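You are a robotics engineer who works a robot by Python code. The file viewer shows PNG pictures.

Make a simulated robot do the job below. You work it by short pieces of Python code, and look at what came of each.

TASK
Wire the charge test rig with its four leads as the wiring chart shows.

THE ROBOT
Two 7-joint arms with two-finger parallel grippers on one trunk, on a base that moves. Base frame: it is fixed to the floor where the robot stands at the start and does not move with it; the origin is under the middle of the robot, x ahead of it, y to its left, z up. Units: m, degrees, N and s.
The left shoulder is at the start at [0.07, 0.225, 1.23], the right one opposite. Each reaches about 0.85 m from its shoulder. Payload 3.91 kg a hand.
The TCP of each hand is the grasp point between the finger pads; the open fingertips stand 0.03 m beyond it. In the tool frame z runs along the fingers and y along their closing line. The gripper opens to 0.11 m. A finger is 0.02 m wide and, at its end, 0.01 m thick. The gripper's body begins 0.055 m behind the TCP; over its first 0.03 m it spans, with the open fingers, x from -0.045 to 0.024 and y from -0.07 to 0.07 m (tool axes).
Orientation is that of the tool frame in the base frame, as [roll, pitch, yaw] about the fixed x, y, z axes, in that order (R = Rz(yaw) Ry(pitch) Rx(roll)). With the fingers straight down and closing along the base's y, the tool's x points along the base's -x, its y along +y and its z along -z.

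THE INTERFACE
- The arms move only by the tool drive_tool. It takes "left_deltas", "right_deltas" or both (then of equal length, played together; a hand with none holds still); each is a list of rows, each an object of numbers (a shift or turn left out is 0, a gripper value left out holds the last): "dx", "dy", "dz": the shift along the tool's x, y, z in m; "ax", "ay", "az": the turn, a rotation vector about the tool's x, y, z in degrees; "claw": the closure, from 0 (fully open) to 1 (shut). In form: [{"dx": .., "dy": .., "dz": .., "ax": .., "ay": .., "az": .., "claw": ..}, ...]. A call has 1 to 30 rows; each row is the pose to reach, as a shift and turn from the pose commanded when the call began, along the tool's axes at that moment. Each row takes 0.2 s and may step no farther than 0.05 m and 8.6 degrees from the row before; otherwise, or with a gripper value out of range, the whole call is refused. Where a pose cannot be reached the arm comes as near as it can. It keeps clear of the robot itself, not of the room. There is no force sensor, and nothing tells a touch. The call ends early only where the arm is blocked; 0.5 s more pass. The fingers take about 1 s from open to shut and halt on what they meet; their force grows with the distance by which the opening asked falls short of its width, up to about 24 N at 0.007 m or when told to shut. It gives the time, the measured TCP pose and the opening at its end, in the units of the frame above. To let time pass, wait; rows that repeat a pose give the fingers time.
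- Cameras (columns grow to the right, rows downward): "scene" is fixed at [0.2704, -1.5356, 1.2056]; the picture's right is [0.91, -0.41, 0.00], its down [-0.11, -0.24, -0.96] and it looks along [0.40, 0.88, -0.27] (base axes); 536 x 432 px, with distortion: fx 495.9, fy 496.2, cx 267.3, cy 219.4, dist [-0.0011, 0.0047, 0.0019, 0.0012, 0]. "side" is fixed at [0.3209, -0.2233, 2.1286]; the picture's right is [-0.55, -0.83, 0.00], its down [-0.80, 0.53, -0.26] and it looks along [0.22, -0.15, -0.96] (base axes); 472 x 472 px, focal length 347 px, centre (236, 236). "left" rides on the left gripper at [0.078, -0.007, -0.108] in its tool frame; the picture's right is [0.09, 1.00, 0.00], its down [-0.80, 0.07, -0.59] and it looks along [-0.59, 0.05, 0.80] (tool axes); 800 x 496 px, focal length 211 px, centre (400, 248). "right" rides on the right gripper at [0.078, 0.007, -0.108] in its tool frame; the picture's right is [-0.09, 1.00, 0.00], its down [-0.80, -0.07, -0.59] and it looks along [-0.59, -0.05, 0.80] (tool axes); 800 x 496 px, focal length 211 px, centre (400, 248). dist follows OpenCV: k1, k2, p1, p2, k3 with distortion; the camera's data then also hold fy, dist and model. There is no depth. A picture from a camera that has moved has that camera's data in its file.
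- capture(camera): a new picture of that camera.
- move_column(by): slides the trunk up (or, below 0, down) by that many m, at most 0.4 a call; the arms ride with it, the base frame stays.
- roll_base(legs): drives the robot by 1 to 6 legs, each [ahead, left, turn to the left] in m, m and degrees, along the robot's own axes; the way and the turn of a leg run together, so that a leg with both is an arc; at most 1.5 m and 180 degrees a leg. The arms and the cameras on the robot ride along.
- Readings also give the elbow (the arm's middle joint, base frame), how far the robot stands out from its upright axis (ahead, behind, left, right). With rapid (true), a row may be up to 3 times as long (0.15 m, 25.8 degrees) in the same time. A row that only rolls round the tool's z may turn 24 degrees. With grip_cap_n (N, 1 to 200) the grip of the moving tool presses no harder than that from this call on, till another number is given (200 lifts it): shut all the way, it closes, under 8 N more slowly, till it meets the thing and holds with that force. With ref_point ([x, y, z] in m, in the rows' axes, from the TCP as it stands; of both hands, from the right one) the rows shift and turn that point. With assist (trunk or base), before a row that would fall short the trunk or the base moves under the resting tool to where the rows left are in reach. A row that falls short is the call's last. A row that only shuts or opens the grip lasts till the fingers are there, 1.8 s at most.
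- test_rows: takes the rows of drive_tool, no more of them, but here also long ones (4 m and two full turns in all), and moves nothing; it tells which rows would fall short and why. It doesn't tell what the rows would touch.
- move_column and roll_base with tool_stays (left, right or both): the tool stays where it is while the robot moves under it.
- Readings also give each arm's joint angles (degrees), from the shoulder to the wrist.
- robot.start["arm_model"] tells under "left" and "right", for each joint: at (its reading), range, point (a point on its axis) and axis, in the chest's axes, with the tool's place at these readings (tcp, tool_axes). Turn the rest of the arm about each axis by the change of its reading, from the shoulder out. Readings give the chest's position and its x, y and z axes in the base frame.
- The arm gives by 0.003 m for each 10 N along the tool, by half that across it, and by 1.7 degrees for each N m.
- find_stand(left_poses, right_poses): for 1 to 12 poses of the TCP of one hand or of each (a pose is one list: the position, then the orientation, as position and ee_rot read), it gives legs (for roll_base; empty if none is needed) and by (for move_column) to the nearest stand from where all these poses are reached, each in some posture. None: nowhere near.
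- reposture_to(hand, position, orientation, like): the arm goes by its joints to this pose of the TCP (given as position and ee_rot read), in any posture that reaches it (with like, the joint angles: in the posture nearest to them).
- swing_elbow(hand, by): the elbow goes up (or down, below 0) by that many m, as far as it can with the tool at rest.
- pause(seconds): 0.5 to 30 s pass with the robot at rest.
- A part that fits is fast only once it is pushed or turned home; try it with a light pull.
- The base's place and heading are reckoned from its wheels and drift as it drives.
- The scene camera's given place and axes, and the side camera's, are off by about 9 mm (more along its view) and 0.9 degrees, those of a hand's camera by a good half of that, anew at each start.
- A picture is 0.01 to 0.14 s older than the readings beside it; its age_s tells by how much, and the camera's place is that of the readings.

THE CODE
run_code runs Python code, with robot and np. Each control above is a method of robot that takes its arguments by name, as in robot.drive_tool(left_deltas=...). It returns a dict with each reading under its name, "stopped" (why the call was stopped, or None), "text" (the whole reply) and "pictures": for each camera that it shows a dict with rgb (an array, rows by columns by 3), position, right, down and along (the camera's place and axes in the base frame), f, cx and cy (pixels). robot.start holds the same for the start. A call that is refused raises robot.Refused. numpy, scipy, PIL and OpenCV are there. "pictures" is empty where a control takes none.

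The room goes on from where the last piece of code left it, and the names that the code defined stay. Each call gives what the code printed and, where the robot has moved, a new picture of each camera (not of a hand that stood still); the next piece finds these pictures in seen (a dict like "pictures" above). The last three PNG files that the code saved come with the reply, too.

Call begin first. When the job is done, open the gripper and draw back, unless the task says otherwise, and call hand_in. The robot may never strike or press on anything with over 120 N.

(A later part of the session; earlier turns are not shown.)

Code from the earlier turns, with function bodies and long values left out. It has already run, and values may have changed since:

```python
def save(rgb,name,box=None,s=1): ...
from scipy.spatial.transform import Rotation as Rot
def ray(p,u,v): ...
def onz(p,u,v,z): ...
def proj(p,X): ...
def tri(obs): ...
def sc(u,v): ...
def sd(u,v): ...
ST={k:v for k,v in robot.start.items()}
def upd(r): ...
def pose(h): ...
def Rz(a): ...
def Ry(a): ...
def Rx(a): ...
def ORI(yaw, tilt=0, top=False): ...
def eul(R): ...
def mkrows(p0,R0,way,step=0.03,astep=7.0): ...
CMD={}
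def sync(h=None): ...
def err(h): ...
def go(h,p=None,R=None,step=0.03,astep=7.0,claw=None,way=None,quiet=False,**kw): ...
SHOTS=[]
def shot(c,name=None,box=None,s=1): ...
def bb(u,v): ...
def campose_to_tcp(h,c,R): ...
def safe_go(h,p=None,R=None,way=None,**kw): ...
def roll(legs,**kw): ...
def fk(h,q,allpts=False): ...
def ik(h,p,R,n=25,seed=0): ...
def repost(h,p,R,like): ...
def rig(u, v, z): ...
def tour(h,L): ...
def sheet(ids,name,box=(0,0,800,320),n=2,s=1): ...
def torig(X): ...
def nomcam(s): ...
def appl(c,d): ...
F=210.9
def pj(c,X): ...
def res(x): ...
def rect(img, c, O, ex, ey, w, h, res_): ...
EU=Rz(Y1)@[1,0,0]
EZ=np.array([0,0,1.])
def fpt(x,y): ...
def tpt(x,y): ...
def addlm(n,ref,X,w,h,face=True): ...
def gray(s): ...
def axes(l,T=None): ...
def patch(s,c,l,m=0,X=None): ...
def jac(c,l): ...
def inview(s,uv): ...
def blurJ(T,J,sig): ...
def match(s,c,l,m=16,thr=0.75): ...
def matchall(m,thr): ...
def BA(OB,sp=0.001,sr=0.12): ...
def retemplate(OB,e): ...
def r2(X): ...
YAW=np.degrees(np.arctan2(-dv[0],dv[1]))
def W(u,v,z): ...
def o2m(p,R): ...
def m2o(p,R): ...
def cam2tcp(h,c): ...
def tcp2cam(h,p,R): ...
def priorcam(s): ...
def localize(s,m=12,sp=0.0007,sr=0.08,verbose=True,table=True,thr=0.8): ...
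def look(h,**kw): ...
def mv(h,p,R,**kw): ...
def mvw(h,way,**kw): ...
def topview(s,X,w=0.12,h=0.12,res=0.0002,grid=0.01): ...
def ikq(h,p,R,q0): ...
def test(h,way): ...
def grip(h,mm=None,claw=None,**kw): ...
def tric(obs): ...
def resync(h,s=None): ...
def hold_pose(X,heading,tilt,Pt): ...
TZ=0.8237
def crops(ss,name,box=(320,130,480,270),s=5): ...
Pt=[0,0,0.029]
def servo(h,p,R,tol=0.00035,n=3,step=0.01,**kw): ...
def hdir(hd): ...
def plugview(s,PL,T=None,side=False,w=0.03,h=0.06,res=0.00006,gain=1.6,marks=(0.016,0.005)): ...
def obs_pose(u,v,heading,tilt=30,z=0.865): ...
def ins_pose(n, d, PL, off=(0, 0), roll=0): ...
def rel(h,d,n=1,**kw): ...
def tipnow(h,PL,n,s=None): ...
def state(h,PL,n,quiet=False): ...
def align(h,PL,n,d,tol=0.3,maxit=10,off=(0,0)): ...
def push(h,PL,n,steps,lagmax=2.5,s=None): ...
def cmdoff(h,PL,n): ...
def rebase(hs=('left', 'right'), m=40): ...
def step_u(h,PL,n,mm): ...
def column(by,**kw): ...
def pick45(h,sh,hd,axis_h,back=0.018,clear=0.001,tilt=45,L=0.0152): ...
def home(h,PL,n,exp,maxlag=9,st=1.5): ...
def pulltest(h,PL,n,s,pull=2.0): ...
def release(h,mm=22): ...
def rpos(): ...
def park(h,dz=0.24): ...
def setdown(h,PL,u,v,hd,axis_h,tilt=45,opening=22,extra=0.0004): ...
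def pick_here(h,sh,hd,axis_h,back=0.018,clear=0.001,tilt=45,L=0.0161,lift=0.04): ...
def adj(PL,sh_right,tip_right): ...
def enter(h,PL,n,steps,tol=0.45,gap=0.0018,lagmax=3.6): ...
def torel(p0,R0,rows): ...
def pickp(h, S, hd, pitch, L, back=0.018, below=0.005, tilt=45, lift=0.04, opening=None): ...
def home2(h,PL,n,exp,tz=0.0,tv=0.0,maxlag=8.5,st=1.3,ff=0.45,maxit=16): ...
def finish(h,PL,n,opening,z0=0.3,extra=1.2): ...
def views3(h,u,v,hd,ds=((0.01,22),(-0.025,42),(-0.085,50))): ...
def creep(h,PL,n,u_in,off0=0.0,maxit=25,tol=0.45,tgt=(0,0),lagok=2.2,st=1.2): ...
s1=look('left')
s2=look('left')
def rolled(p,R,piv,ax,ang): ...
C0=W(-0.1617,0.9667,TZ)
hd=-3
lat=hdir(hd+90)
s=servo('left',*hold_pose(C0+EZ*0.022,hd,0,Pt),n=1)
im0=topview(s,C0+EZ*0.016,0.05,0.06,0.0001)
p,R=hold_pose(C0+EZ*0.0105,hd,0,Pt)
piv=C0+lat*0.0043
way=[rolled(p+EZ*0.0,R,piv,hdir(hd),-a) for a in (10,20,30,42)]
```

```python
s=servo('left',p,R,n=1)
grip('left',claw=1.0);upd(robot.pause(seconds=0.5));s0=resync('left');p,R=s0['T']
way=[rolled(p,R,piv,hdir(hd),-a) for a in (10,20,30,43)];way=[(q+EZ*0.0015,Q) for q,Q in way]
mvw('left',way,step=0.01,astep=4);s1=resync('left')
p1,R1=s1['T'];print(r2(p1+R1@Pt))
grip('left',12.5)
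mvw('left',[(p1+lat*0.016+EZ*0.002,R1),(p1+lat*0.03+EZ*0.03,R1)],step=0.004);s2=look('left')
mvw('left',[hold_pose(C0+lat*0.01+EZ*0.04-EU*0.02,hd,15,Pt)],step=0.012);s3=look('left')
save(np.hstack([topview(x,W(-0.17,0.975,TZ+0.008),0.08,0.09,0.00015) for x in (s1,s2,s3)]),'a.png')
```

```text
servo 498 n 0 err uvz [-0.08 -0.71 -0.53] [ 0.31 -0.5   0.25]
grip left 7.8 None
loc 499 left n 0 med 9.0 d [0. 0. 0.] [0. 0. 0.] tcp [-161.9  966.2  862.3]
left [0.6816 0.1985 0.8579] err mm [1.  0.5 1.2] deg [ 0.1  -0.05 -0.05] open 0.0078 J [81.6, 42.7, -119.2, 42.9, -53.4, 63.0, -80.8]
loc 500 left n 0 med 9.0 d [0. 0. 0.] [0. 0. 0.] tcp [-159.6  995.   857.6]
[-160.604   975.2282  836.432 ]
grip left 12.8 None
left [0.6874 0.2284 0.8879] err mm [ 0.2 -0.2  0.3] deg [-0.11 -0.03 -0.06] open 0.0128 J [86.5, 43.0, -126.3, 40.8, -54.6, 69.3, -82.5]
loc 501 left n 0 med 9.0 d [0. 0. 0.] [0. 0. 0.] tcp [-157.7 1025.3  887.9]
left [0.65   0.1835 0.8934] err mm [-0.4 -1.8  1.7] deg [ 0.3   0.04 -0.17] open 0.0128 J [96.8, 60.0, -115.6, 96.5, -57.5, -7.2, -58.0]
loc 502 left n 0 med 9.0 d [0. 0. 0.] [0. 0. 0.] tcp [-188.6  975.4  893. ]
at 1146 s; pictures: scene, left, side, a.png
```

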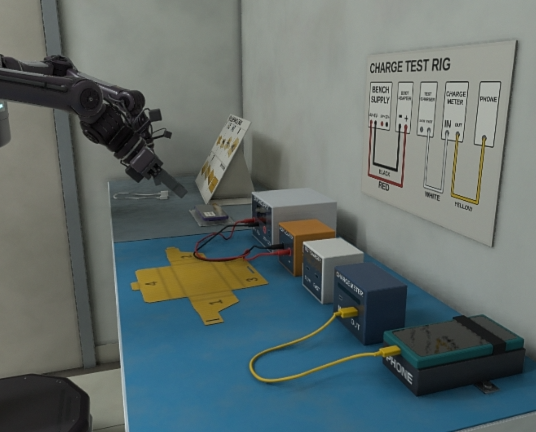

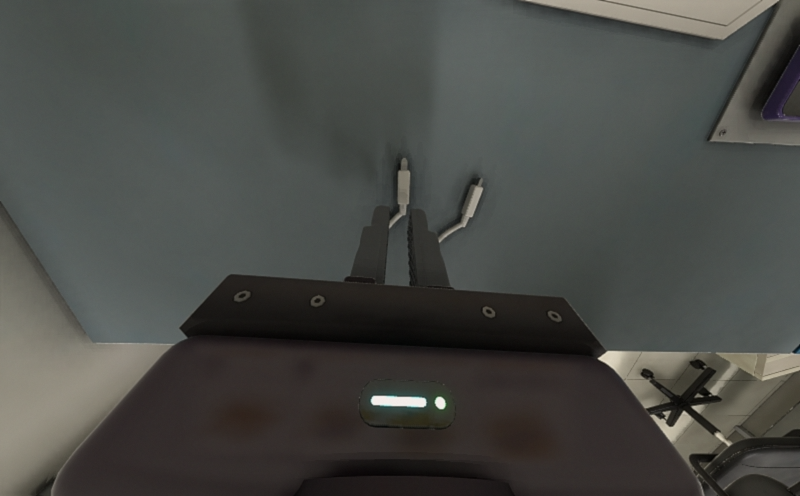

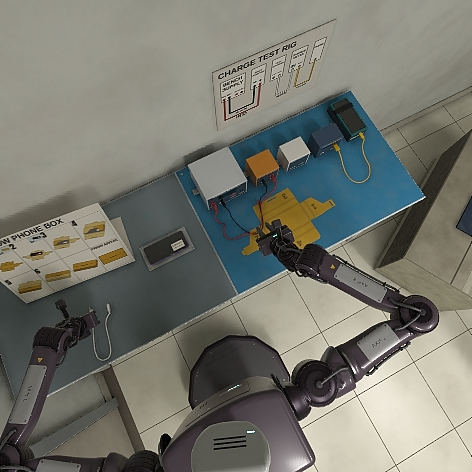

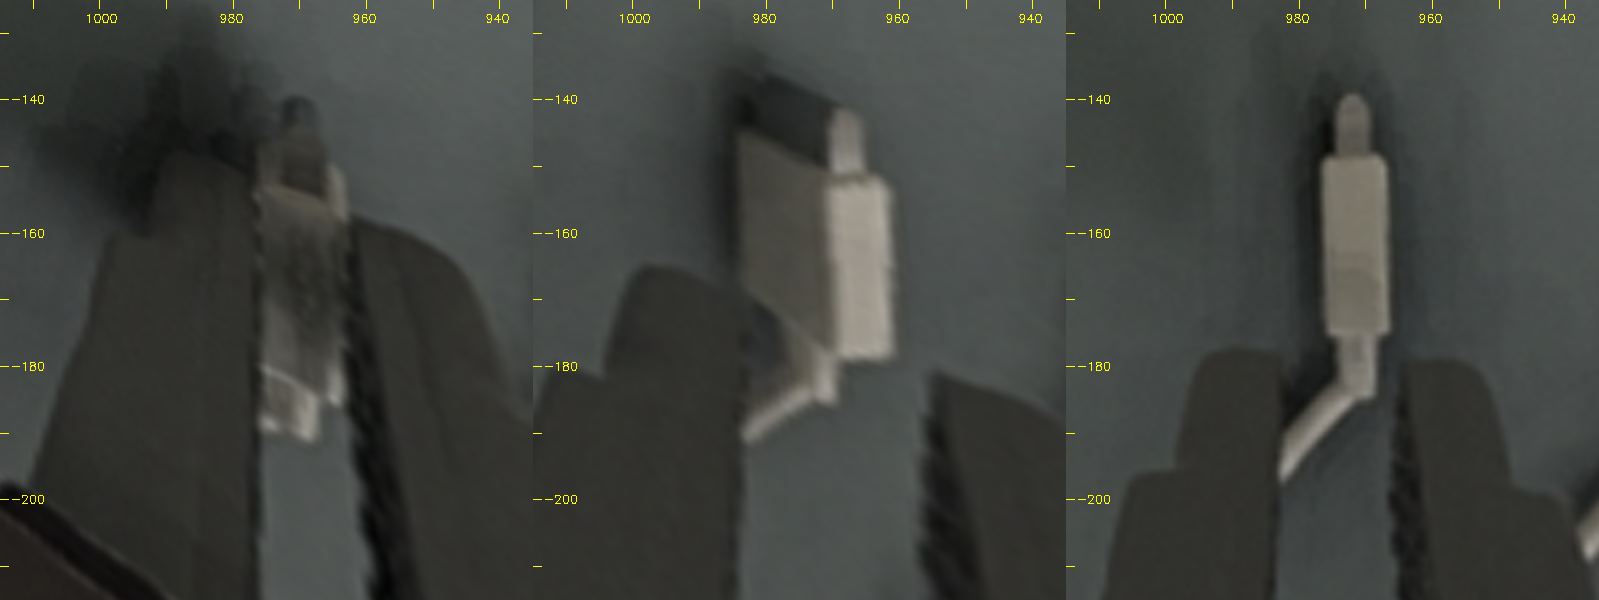

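```python
grip('left',24)
C0=W(-0.1618,0.9716,TZ);hd=0
mvw('left',[hold_pose(C0+EZ*0.03,hd,0,Pt)],step=0.012)
s=servo('left',*hold_pose(C0+EZ*0.0105,hd,0,Pt),n=1)
grip('left',claw=1.0);upd(robot.pause(seconds=0.5));sa=resync('left');p,R=sa['T']
PLA=dict(c=R.T@(C0+EZ*0.008-p));print(PLA)
def rpose(X,heading,rollang,Ptool=Pt):
    R=Rot.from_rotvec(hdir(heading)*np.radians(-rollang)).as_matrix()@ORI(YAW+heading,0,True);return np.array(X)-R@Ptool,R
way=[rpose(C0+EZ*0.06,0,0),rpose(W(-0.20,0.93,TZ+0.16),0,20),rpose(W(-0.22,0.88,TZ+0.27),0,50)]
print(test('left',[m2o(*w) for w in way]))
mvw('left',way,step=0.015,astep=5)
x=shot('scene');save(x['rgb'],'a.png',box=(60,0,300,260),s=4)
```

```text
grip left 24.3 None
left [0.6775 0.1753 0.8824] err mm [ 1.3 -0.9 -0.3] deg [ 0.38 -0.15 -0.05] open 0.0243 J [94.2, 43.1, -115.4, 73.2, -69.0, 8.8, -59.0]
 servo 503 n 0 err uvz [ 0.64 -1.71  1.55] [ 0.36 -0.15 -0.02]
grip left 8.2 None
loc 504 left n 0 med 9.0 d [0. 0. 0.] [0. 0. 0.] tcp [-161.   969.7  865.2]
{'c': array([-0.0008, -0.0016,  0.0335])}
every row is in reach
left [0.6109 0.1177 1.1108] err mm [ 1.8  2.3 -1.5] deg [-0.61 -0.02 -0.35] open 0.0082 J [105.0, 68.5, -98.0, 90.8, -69.4, 50.9, -55.1]
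at 1155 s; pictures: scene, left, side, a.png
```

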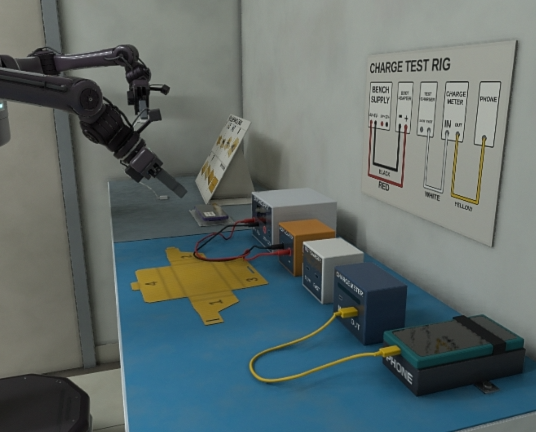

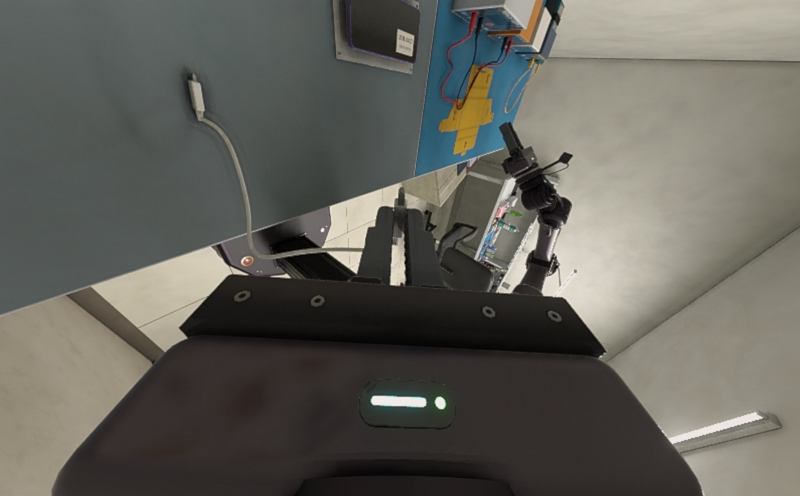

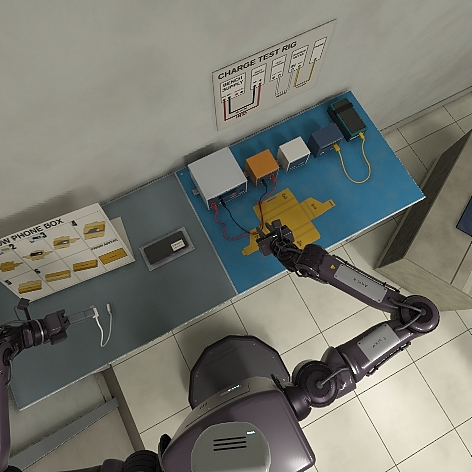

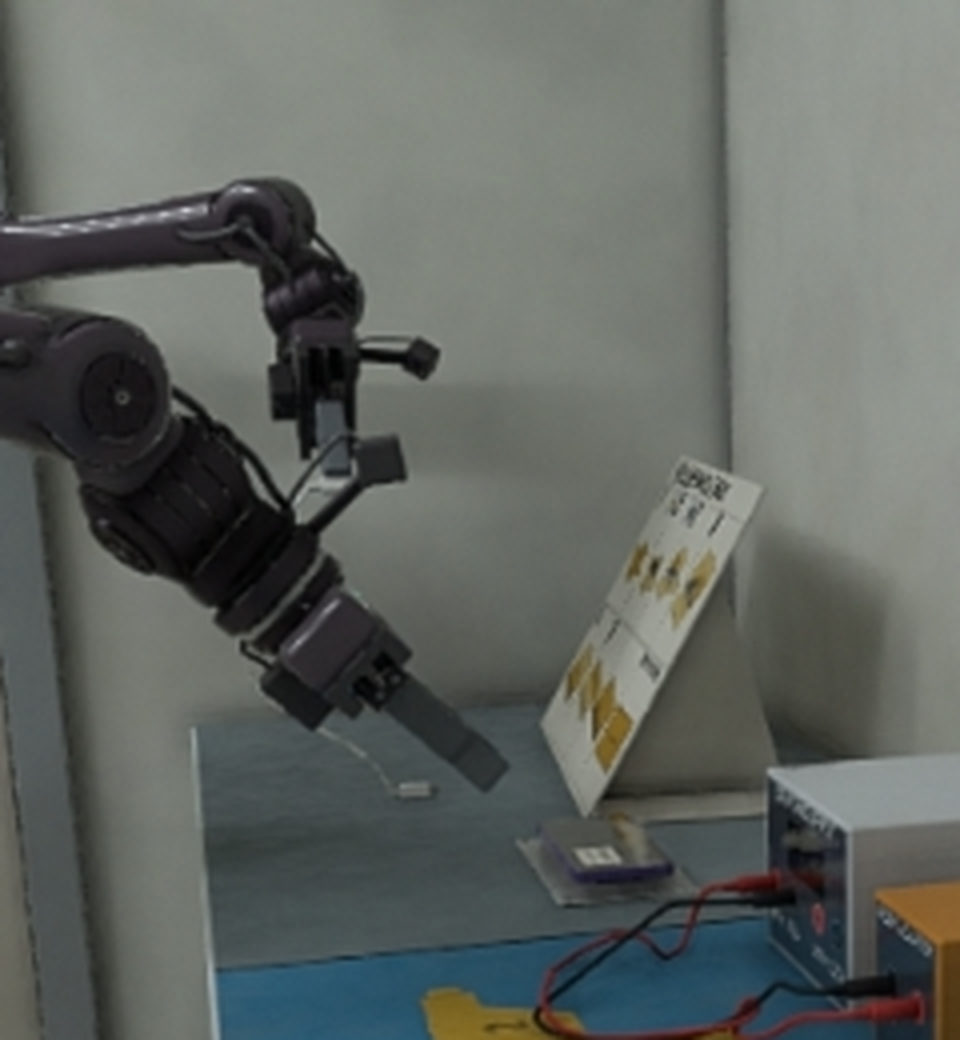

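```python
print(r2(o2m(np.array(ST['left_elbow']),np.eye(3))[0]))
mv('right',*hold_pose(W(-0.30,0.25,TZ+0.12),15,45,Pt))
column(0.23)
way=[rpose(W(-0.22,0.78,TZ+0.5),0,70),rpose(W(-0.22,0.66,TZ+0.5),0,90)]
print(test('left',[m2o(*w) for w in way]))
mvw('left',way,step=0.01,astep=3)
upd(robot.pause(seconds=2))
x=shot('scene');save(x['rgb'],'a.png',box=(60,0,300,260),s=4)
```

```text
[-525.3589 1143.7175 1271.8   ]
right [ 0.4213 -0.5226  0.9661] err mm [ 0.5 -0.1  1.9] deg [-0.13 -0.12 -0.39] open 0.0243 J [81.4, 117.3, -103.5, 129.7, -25.8, -4.1, -100.5]
column None [0.0833, -0.0682, 1.4436]
every row is in reach
left [ 0.5809 -0.0947  1.3246] err mm [0.8 1.1 0.9] deg [ 0.1  -0.01  0.45] open 0.0082 J [69.2, 58.7, -82.3, 103.9, -5.5, 44.5, -18.2]
at 1170 s; pictures: scene, right, left, side, a.png
```

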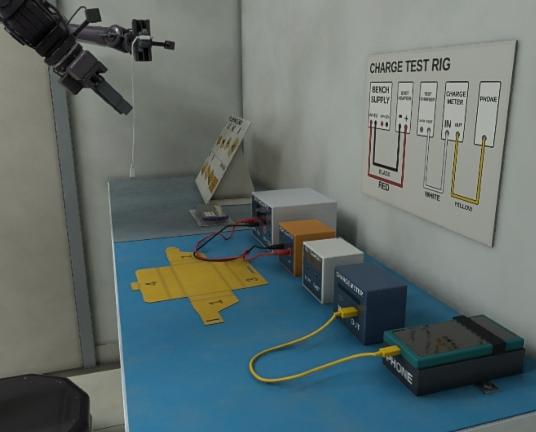

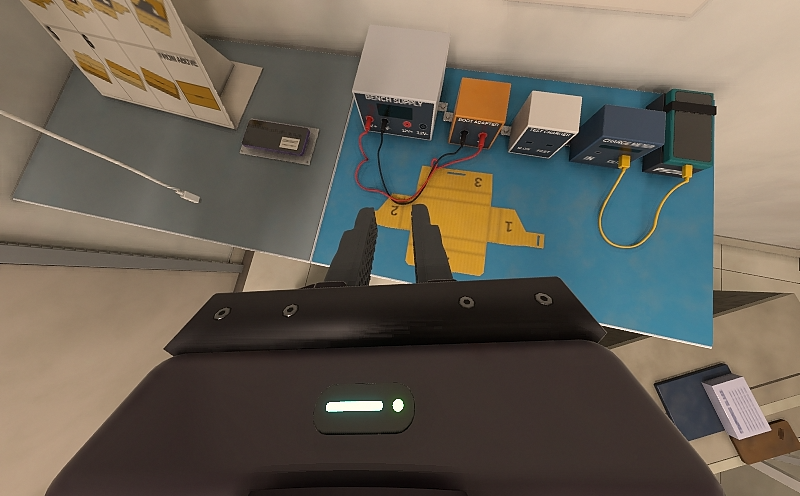

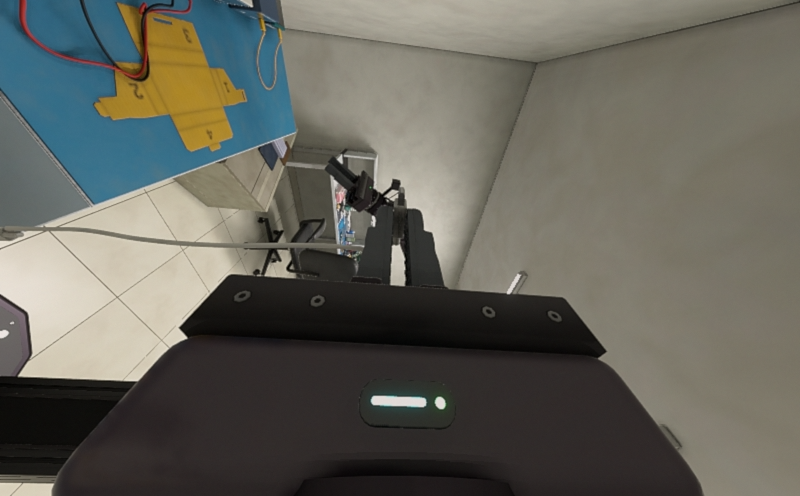

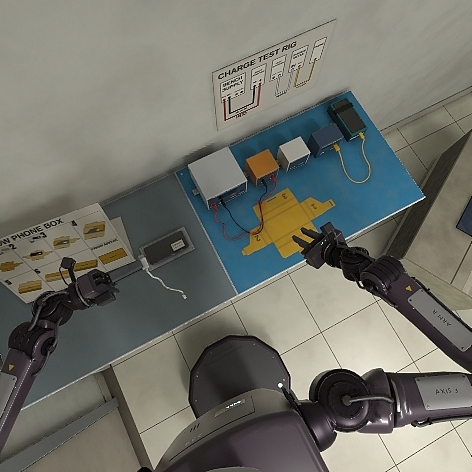

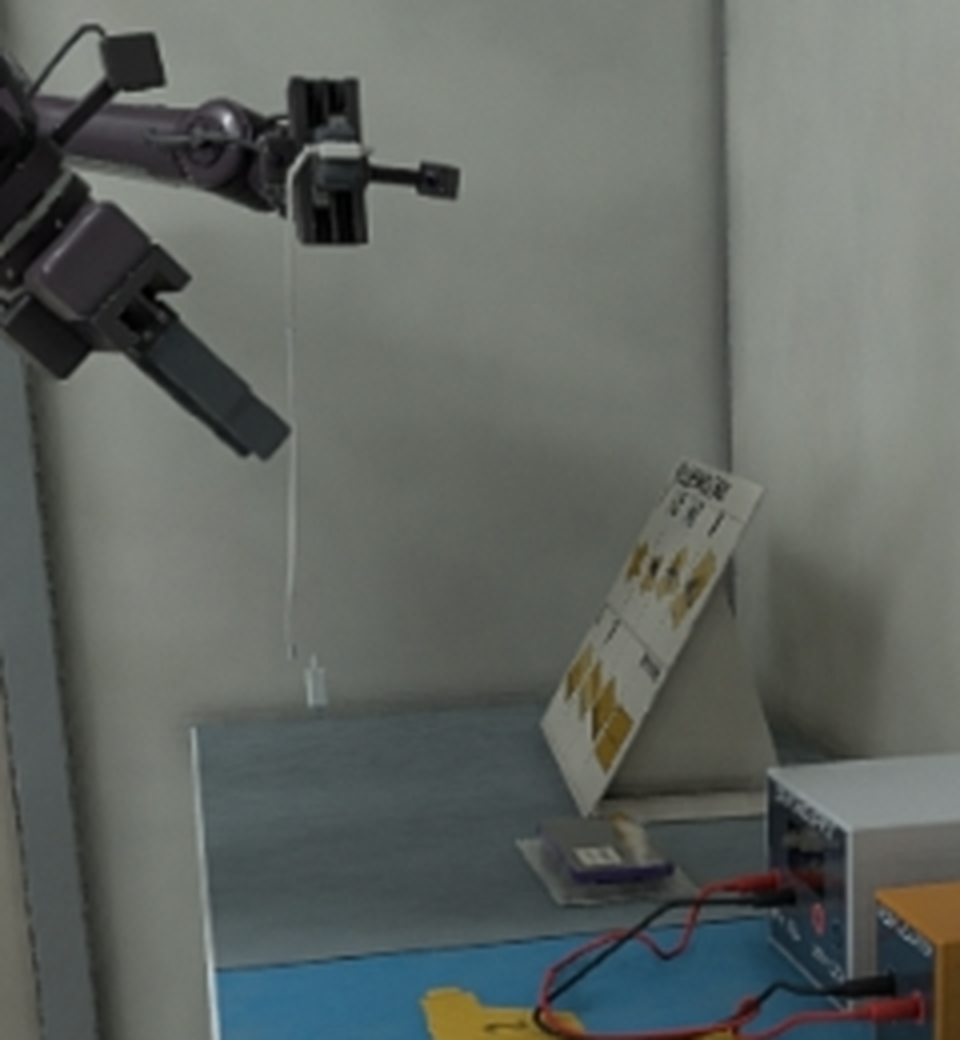

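```python
roll([[0.0,-0.60,0]]);print(rpos())
way=[rpose(W(-0.14,-0.06,TZ+0.45),0,90)]
print(test('left',[m2o(*w) for w in way]))
mvw('left',way,step=0.006,astep=3)
upd(robot.pause(seconds=12))
xs=[]
for k in range(4):
    xs.append(shot('scene'));upd(robot.pause(seconds=0.7))
crops(xs,'a.png',box=(220,230,300,330),s=4)
rebase(('right',))
```

```text
None [-0.0051, -0.6695, -8.1] [0.4952, -0.6966, 1.3252] [0.3333, -1.1228, 1.1775]
[-0.7179  0.0437  1.4399]
every row is in reach
left [ 0.5616 -0.8236  1.2723] err mm [ 0.3 -3.6 -1.4] deg [ 0.1  -0.01 -0.05] open 0.0082 J [69.2, 30.6, -84.8, 76.0, -6.1, 44.1, -22.7]
loc 511 right n 0 med 9.0 d [0. 0. 0.] [0. 0. 0.] tcp [-325.  -365.3 1176.9]
no fix
at 1199 s; pictures: scene, right, left, side, a.png
```

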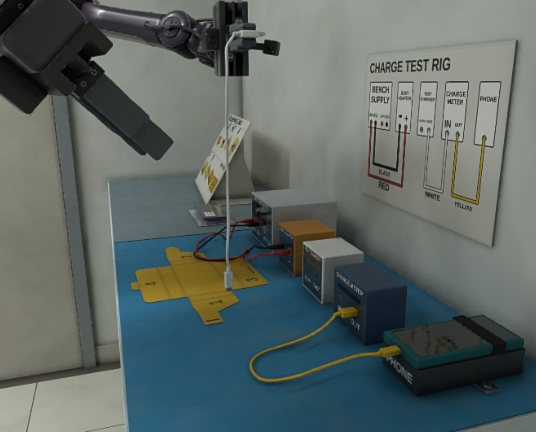

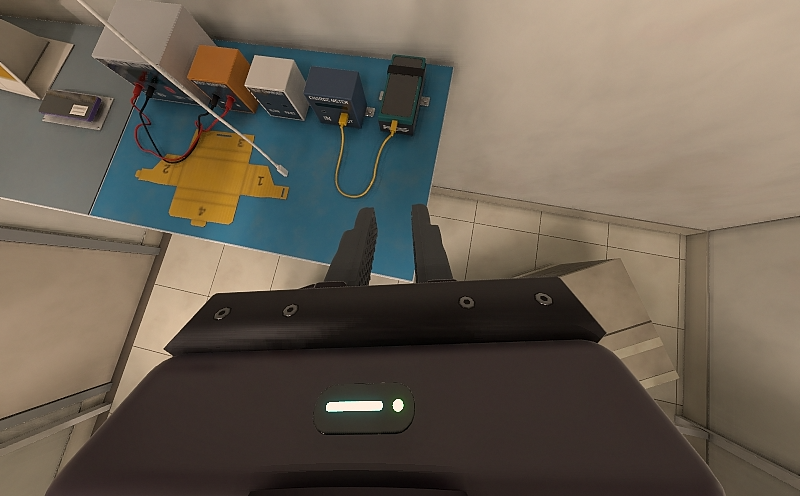

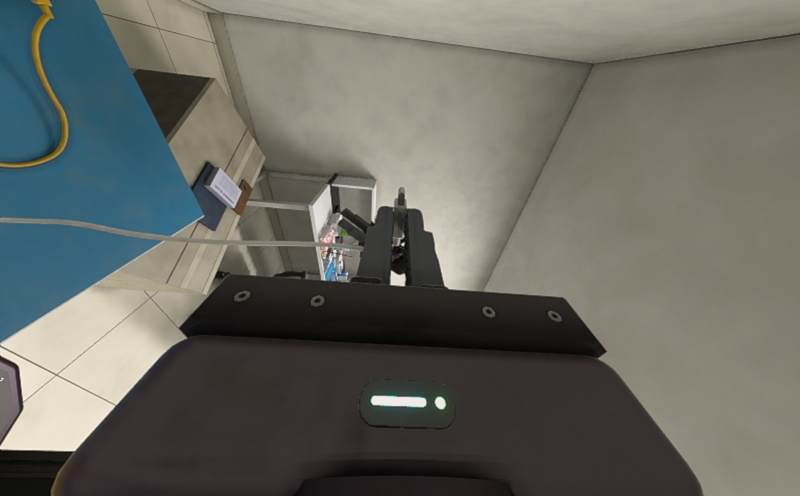

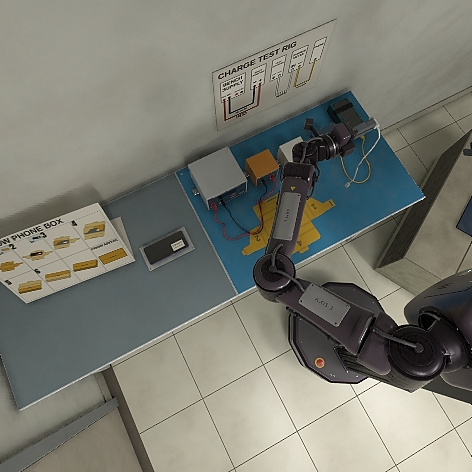

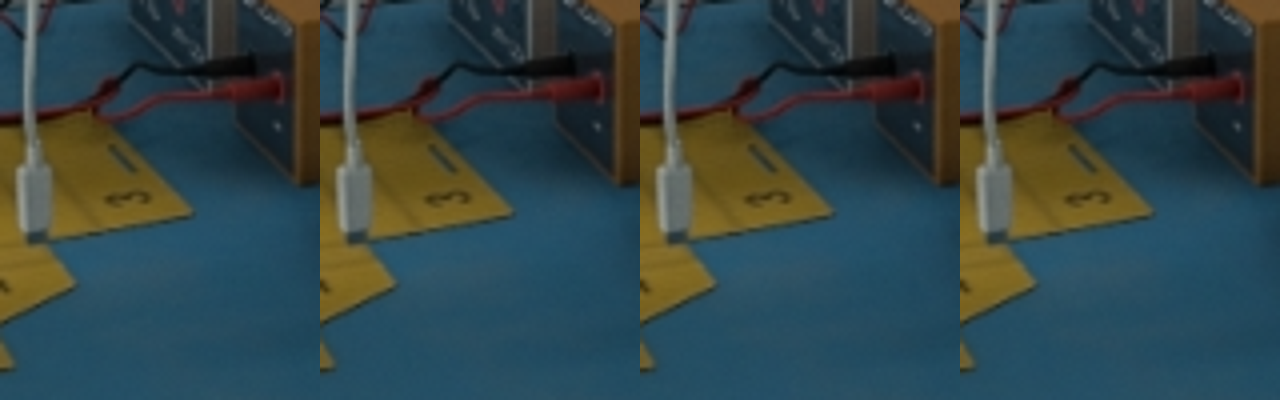

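```python
X=W(-0.14,-0.06,TZ+0.45)
xs=[shot('scene')]
for hd_,ro in ((0,50),(0,90),(40,90)):
    w=[rpose(X,hd_,ro)];print(test('left',[m2o(*q) for q in w]))
    mvw('left',w,step=0.01,astep=2.5);upd(robot.pause(seconds=5));xs.append(shot('scene'))
crops(xs,'a.png',box=(210,245,260,305),s=8)
```

```text
every row is in reach
left [ 0.562  -0.8295  1.2914] err mm [ 1.6 -2.7 -0.9] deg [ 0.   -0.    0.05] open 0.0082 J [100.1, 23.1, -101.1, 77.4, -36.4, 33.7, -16.0]
every row is in reach
left [ 0.5621 -0.8228  1.2734] err mm [ 0.8 -2.8 -0.3] deg [ 0.2  -0.03  0.05] open 0.0082 J [69.7, 31.0, -85.3, 76.5, -5.5, 43.9, -21.8]
every row is in reach
left [ 0.5427 -0.8261  1.2719] err mm [ 0.8 -1.9 -1.8] deg [ 0.19 -0.12  0.05] open 0.0082 J [55.8, 36.7, -82.4, 105.1, 14.3, -13.3, -30.8]
at 1226 s; pictures: scene, left, side, a.png
```

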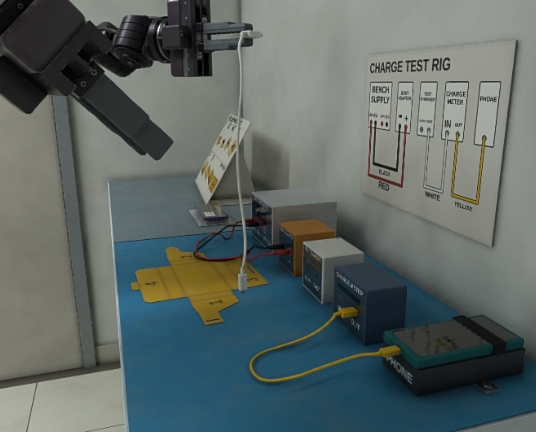

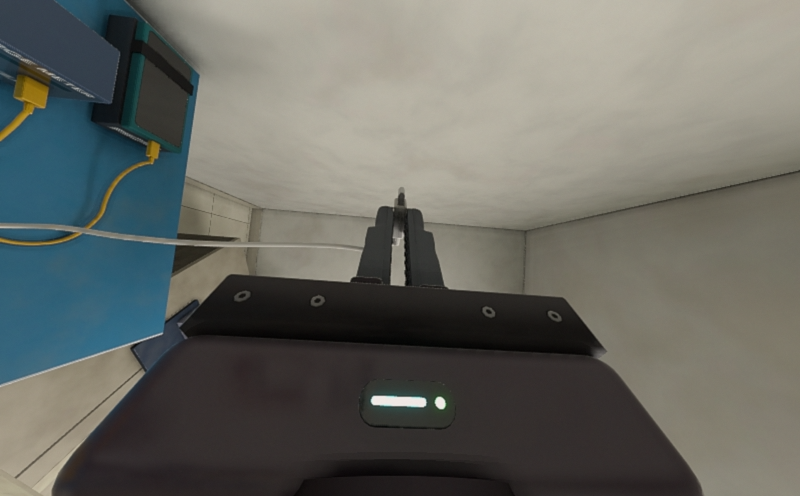

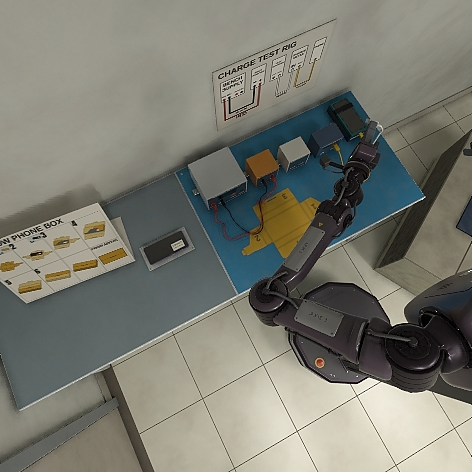

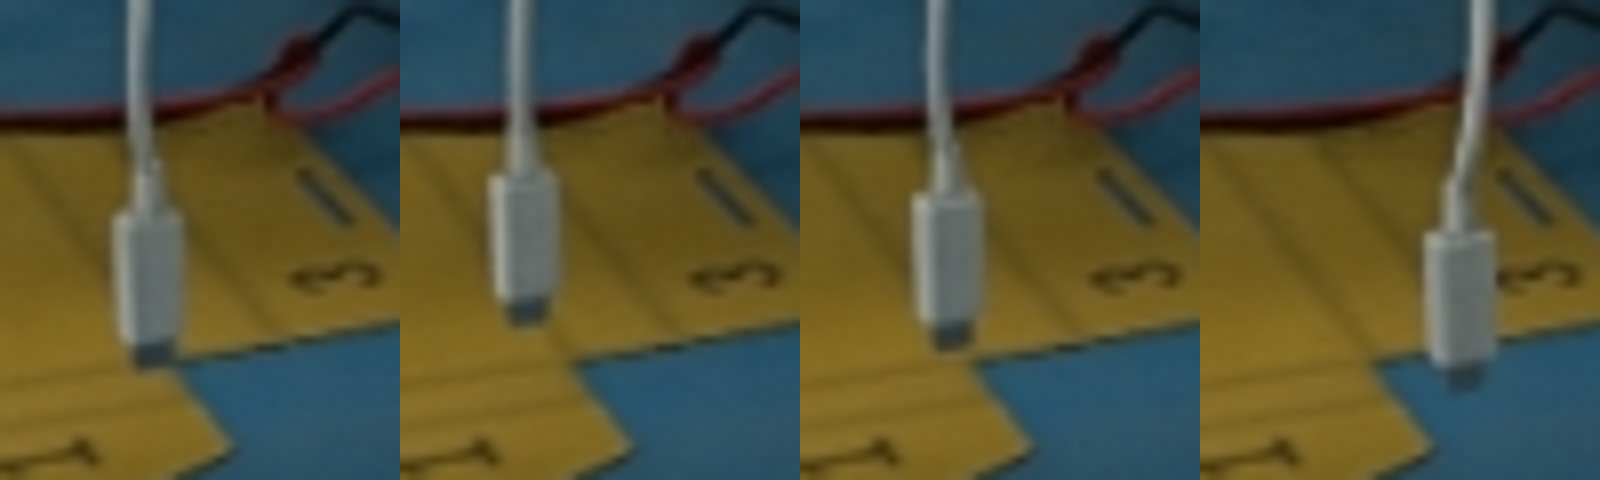

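```python
xs=[shot('scene')]
for hd_,ro in ((65,90),(90,90)):
    w=[rpose(X,hd_,ro)];print(test('left',[m2o(*q) for q in w]))
    mvw('left',w,step=0.01,astep=2.5);upd(robot.pause(seconds=6));xs.append(shot('scene'))
crops(xs,'a.png',box=(220,250,275,310),s=9)
```

```text
every row is in reach
left [ 0.5335 -0.8358  1.2725] err mm [ 0.5 -2.7 -1.2] deg [ 0.22 -0.02 -0.05] open 0.0082 J [49.8, 22.4, -86.8, 105.2, 46.0, -40.1, -55.6]
every row is in reach
left [ 0.5288 -0.8471  1.2728] err mm [ 0.1 -2.2 -0.9] deg [ 0.06 -0.31 -0.05] open 0.0082 J [41.3, -4.2, -83.5, 86.0, 84.3, -40.4, -90.6]
at 1244 s; pictures: scene, left, side, a.png
```

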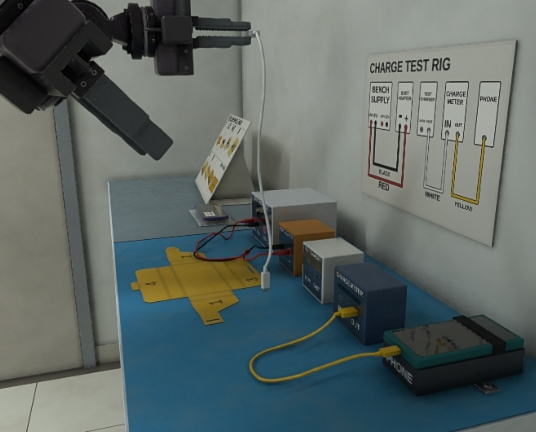

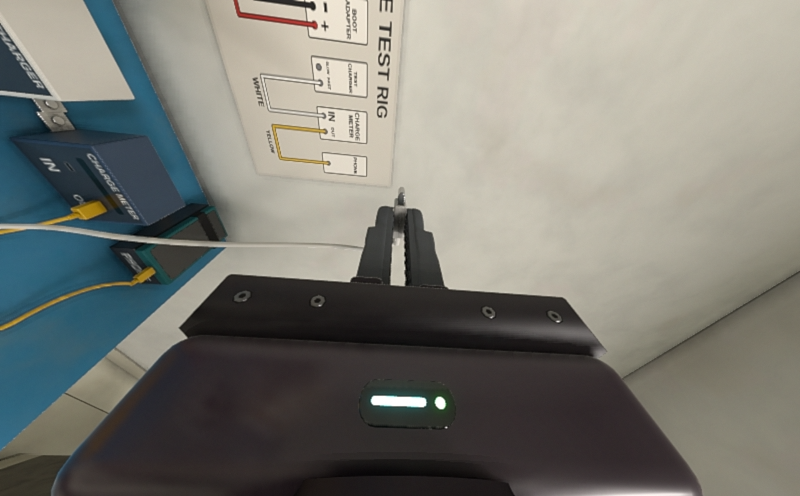

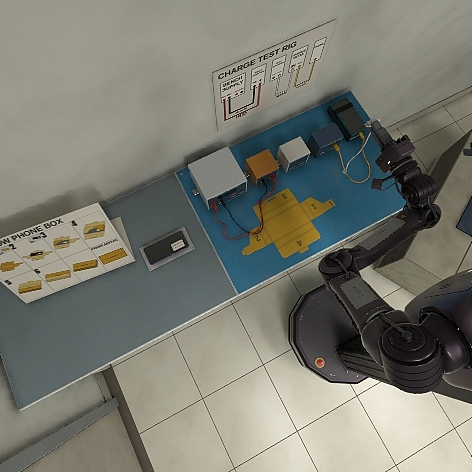

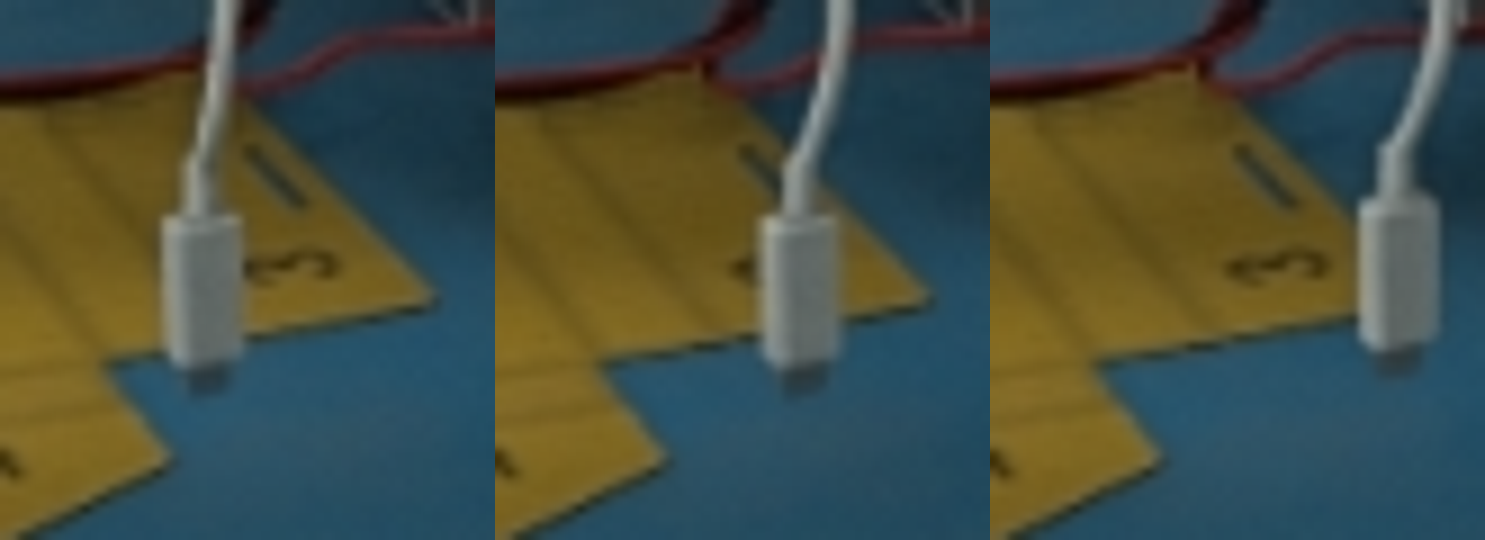

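```python
mvw('left',[rpose(X,45,90),rpose(X,0,85)],step=0.01,astep=3)
column(-0.12,tool_stays='left')
mvw('right',[hold_pose(W(-0.21,-0.25,TZ+0.12),25,50,Pt)],step=0.02)
rebase(('right',));rebase(('right',),m=12)
upd(robot.pause(seconds=4))
s=look('right');print(r2(o2m(*pose('left'))[0]),ST['left_joint angles'],rpos())
save(s['rgb'],'a.png',box=(150,0,450,200),s=4)
```

```text
left [ 0.5615 -0.8232  1.2764] err mm [ 0.2 -3.1  0.2] deg [ 0.18 -0.13 -0.25] open 0.0082 J [66.3, 29.9, -73.8, 76.6, -24.8, 39.9, -32.7]
column None [-0.0009, -0.671, 1.3222]
right [ 0.4405 -1.0348  0.9614] err mm [-0.5 -0.7 -0.9] deg [0.22 0.17 0.05] open 0.0243 J [74.2, 83.7, -114.6, 113.9, -1.5, -10.3, -103.3]
loc 519 right n 13 med 0.03 d [-3.5 -2.4  0.1] [ 0.06  0.04 -0.05] tcp [-229.7 -256.6  962.8]
rebase yaw 0.04 shift at rig [1.2 4.1 0. ]
loc 520 right n 13 med 0.03 d [-0.2 -0.5 -0.8] [0.05 0.07 0.  ] tcp [-229.4 -256.3  963. ]
rebase yaw -0.02 shift at rig [0.3 0.1 0. ]
loc 521 right n 22 med 0.05 d [ 0.2 -0.7 -0.1] [ 0.03 -0.01 -0.13] tcp [-228.9 -256.6  962.7]
[-138.3691  -29.7404 1276.2   ] [75.5, 31.7, -68.2, 82.1, -29.9, 36.9, -22.2] [-0.7156  0.0458  1.323 ]
at 1262 s; pictures: scene, right, left, side, a.png
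```

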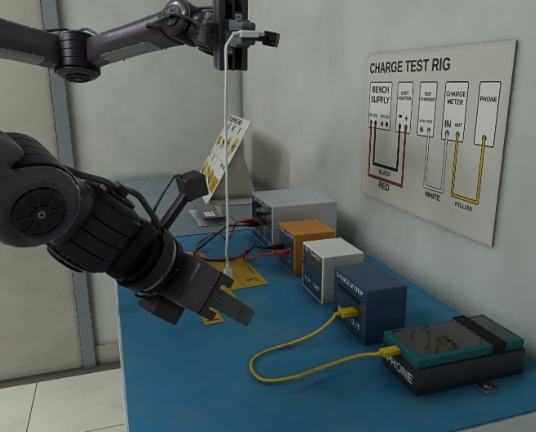

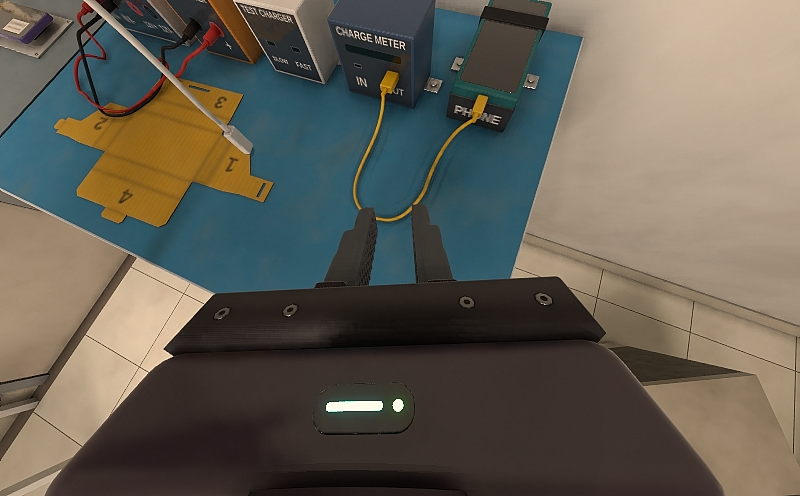

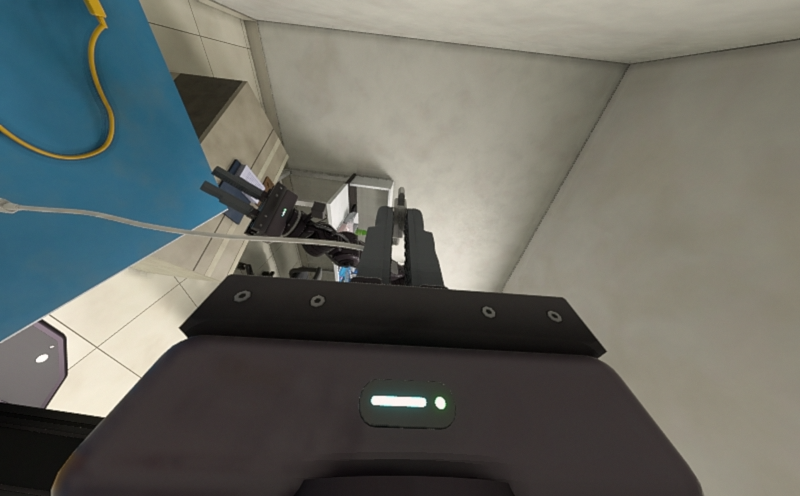

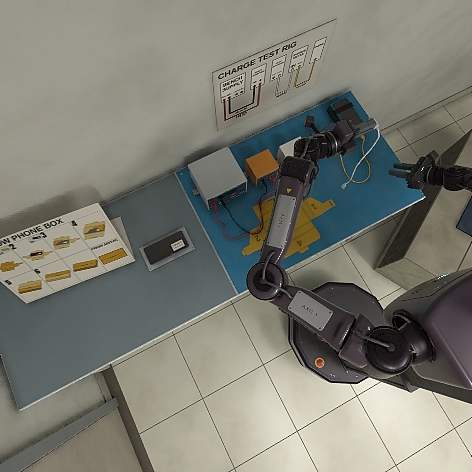

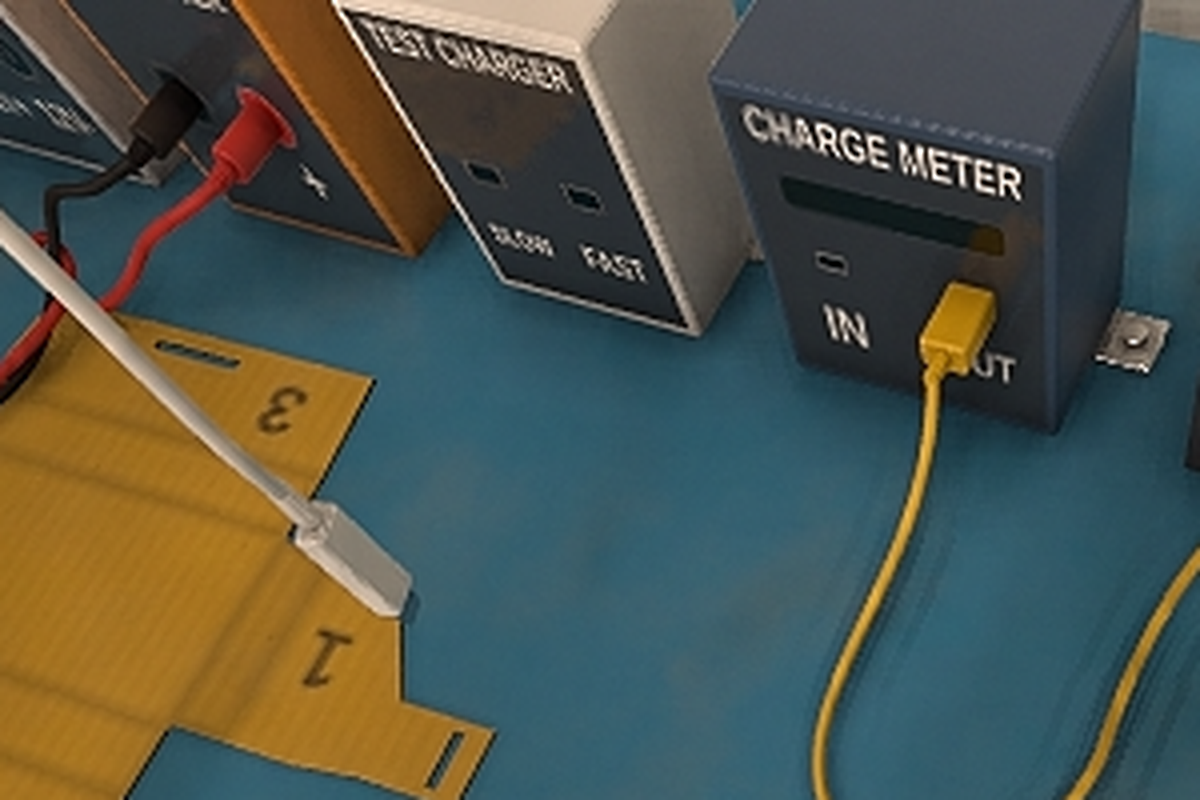

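```python
sc1=[x for x in SHOTS if x['cam']=='scene'][-7]
o,d=ray(seen['scene'],228.3,290.5)
c=s['c'];d2=c[1]@[(252-400)/F,(152.5-248)/F,1];d2/=np.linalg.norm(d2)
o,_=o2m(o,np.eye(3)) if False else (o,None)
A=np.zeros((3,3));b=np.zeros(3)
for oo,dd in((o,d),(c[0],d2)):
    M=np.eye(3)-np.outer(dd,dd);A+=M;b+=M@oo
T_=np.linalg.solve(A,b);print(r2(T_),r2(c[0]+d2*((T_-c[0])@d2)),r2(o+d*((T_-o)@d)))
for z in (0.87,0.88,0.89): print(r2(c[0]+d2*(z-c[0][2])/d2[2]))
resync('left');print(r2(o2m(*CMD['left'])[0]+o2m(*CMD['left'])[1]@Pt))
```

```text
[-176.8384  -48.3039  882.8062] [-173.4909  -48.5704  883.8402] [-180.186   -48.0374  881.7722]
[-167.9325  -32.4498  870.    ]
[-171.9486  -44.0974  880.    ]
[-175.9647  -55.7451  890.    ]
loc 522 left n 0 med 9.0 d [0. 0. 0.] [0. 0. 0.] tcp [-138.1  -29.3 1275.8]
[-138.0911  -58.1834 1273.202 ]
at 1262 s; pictures: none, as the robot has not moved
```

```python
H0=W(-0.046,-0.105,TZ+0.39)
way=[rpose(H0+EZ*0.02,0,85)]
print(test('left',[m2o(*w) for w in way]))
mvw('left',way,step=0.004);upd(robot.pause(seconds=8));ss=[look('right')]
mvw('left',[rpose(H0-EZ*0.001,0,85)],step=0.003);upd(robot.pause(seconds=1));ss.append(look('right'))
d=hdir(104)
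mvw('left',[rpose(H0+d*0.025-EZ*0.007,0,85),rpose(H0+d*0.045-EZ*0.022,0,85),rpose(H0+d*0.06-EZ*0.04,0,85)],step=0.003);upd(robot.pause(seconds=1));ss.append(look('right'))
crops(ss,'a.png',box=(250,50,390,180),s=4)
save(topview(ss[-1],W(-0.1,-0.07,TZ+0.003),0.14,0.14,0.0002),'b.png')
```

```text
every row is in reach
left [ 0.6476 -0.8822  1.2359] err mm [ 0.9 -0.5 -0.3] deg [ 0.1  -0.01  0.26] open 0.0082 J [82.0, 9.7, -78.2, 43.9, -27.3, 51.5, -28.5]
loc 523 right n 25 med 0.08 d [ 0.2 -0.8 -0. ] [-0.06 -0.01 -0.16] tcp [-228.9 -256.6  962.6]
left [ 0.6475 -0.881   1.2167] err mm [0.8 0.7 1.5] deg [ 0.1  -0.01  0.26] open 0.0082 J [80.4, 9.1, -79.1, 42.6, -26.2, 52.2, -29.7]
loc 524 right n 25 med 0.07 d [ 0.2 -0.7 -0. ] [ 0.03 -0.04 -0.15] tcp [-228.8 -256.6  962.7]
left [ 0.6391 -0.8213  1.1746] err mm [-1.1  0.8 -1.6] deg [-0.17  0.22  0.36] open 0.0082 J [75.1, 19.5, -78.3, 52.4, -26.2, 52.9, -32.9]
loc 525 right n 25 med 0.06 d [ 0.3 -0.8 -0. ] [-0.02 -0.05 -0.15] tcp [-228.8 -256.6  962.7]
at 1288 s; pictures: scene, left, side, a.png, b.png
```

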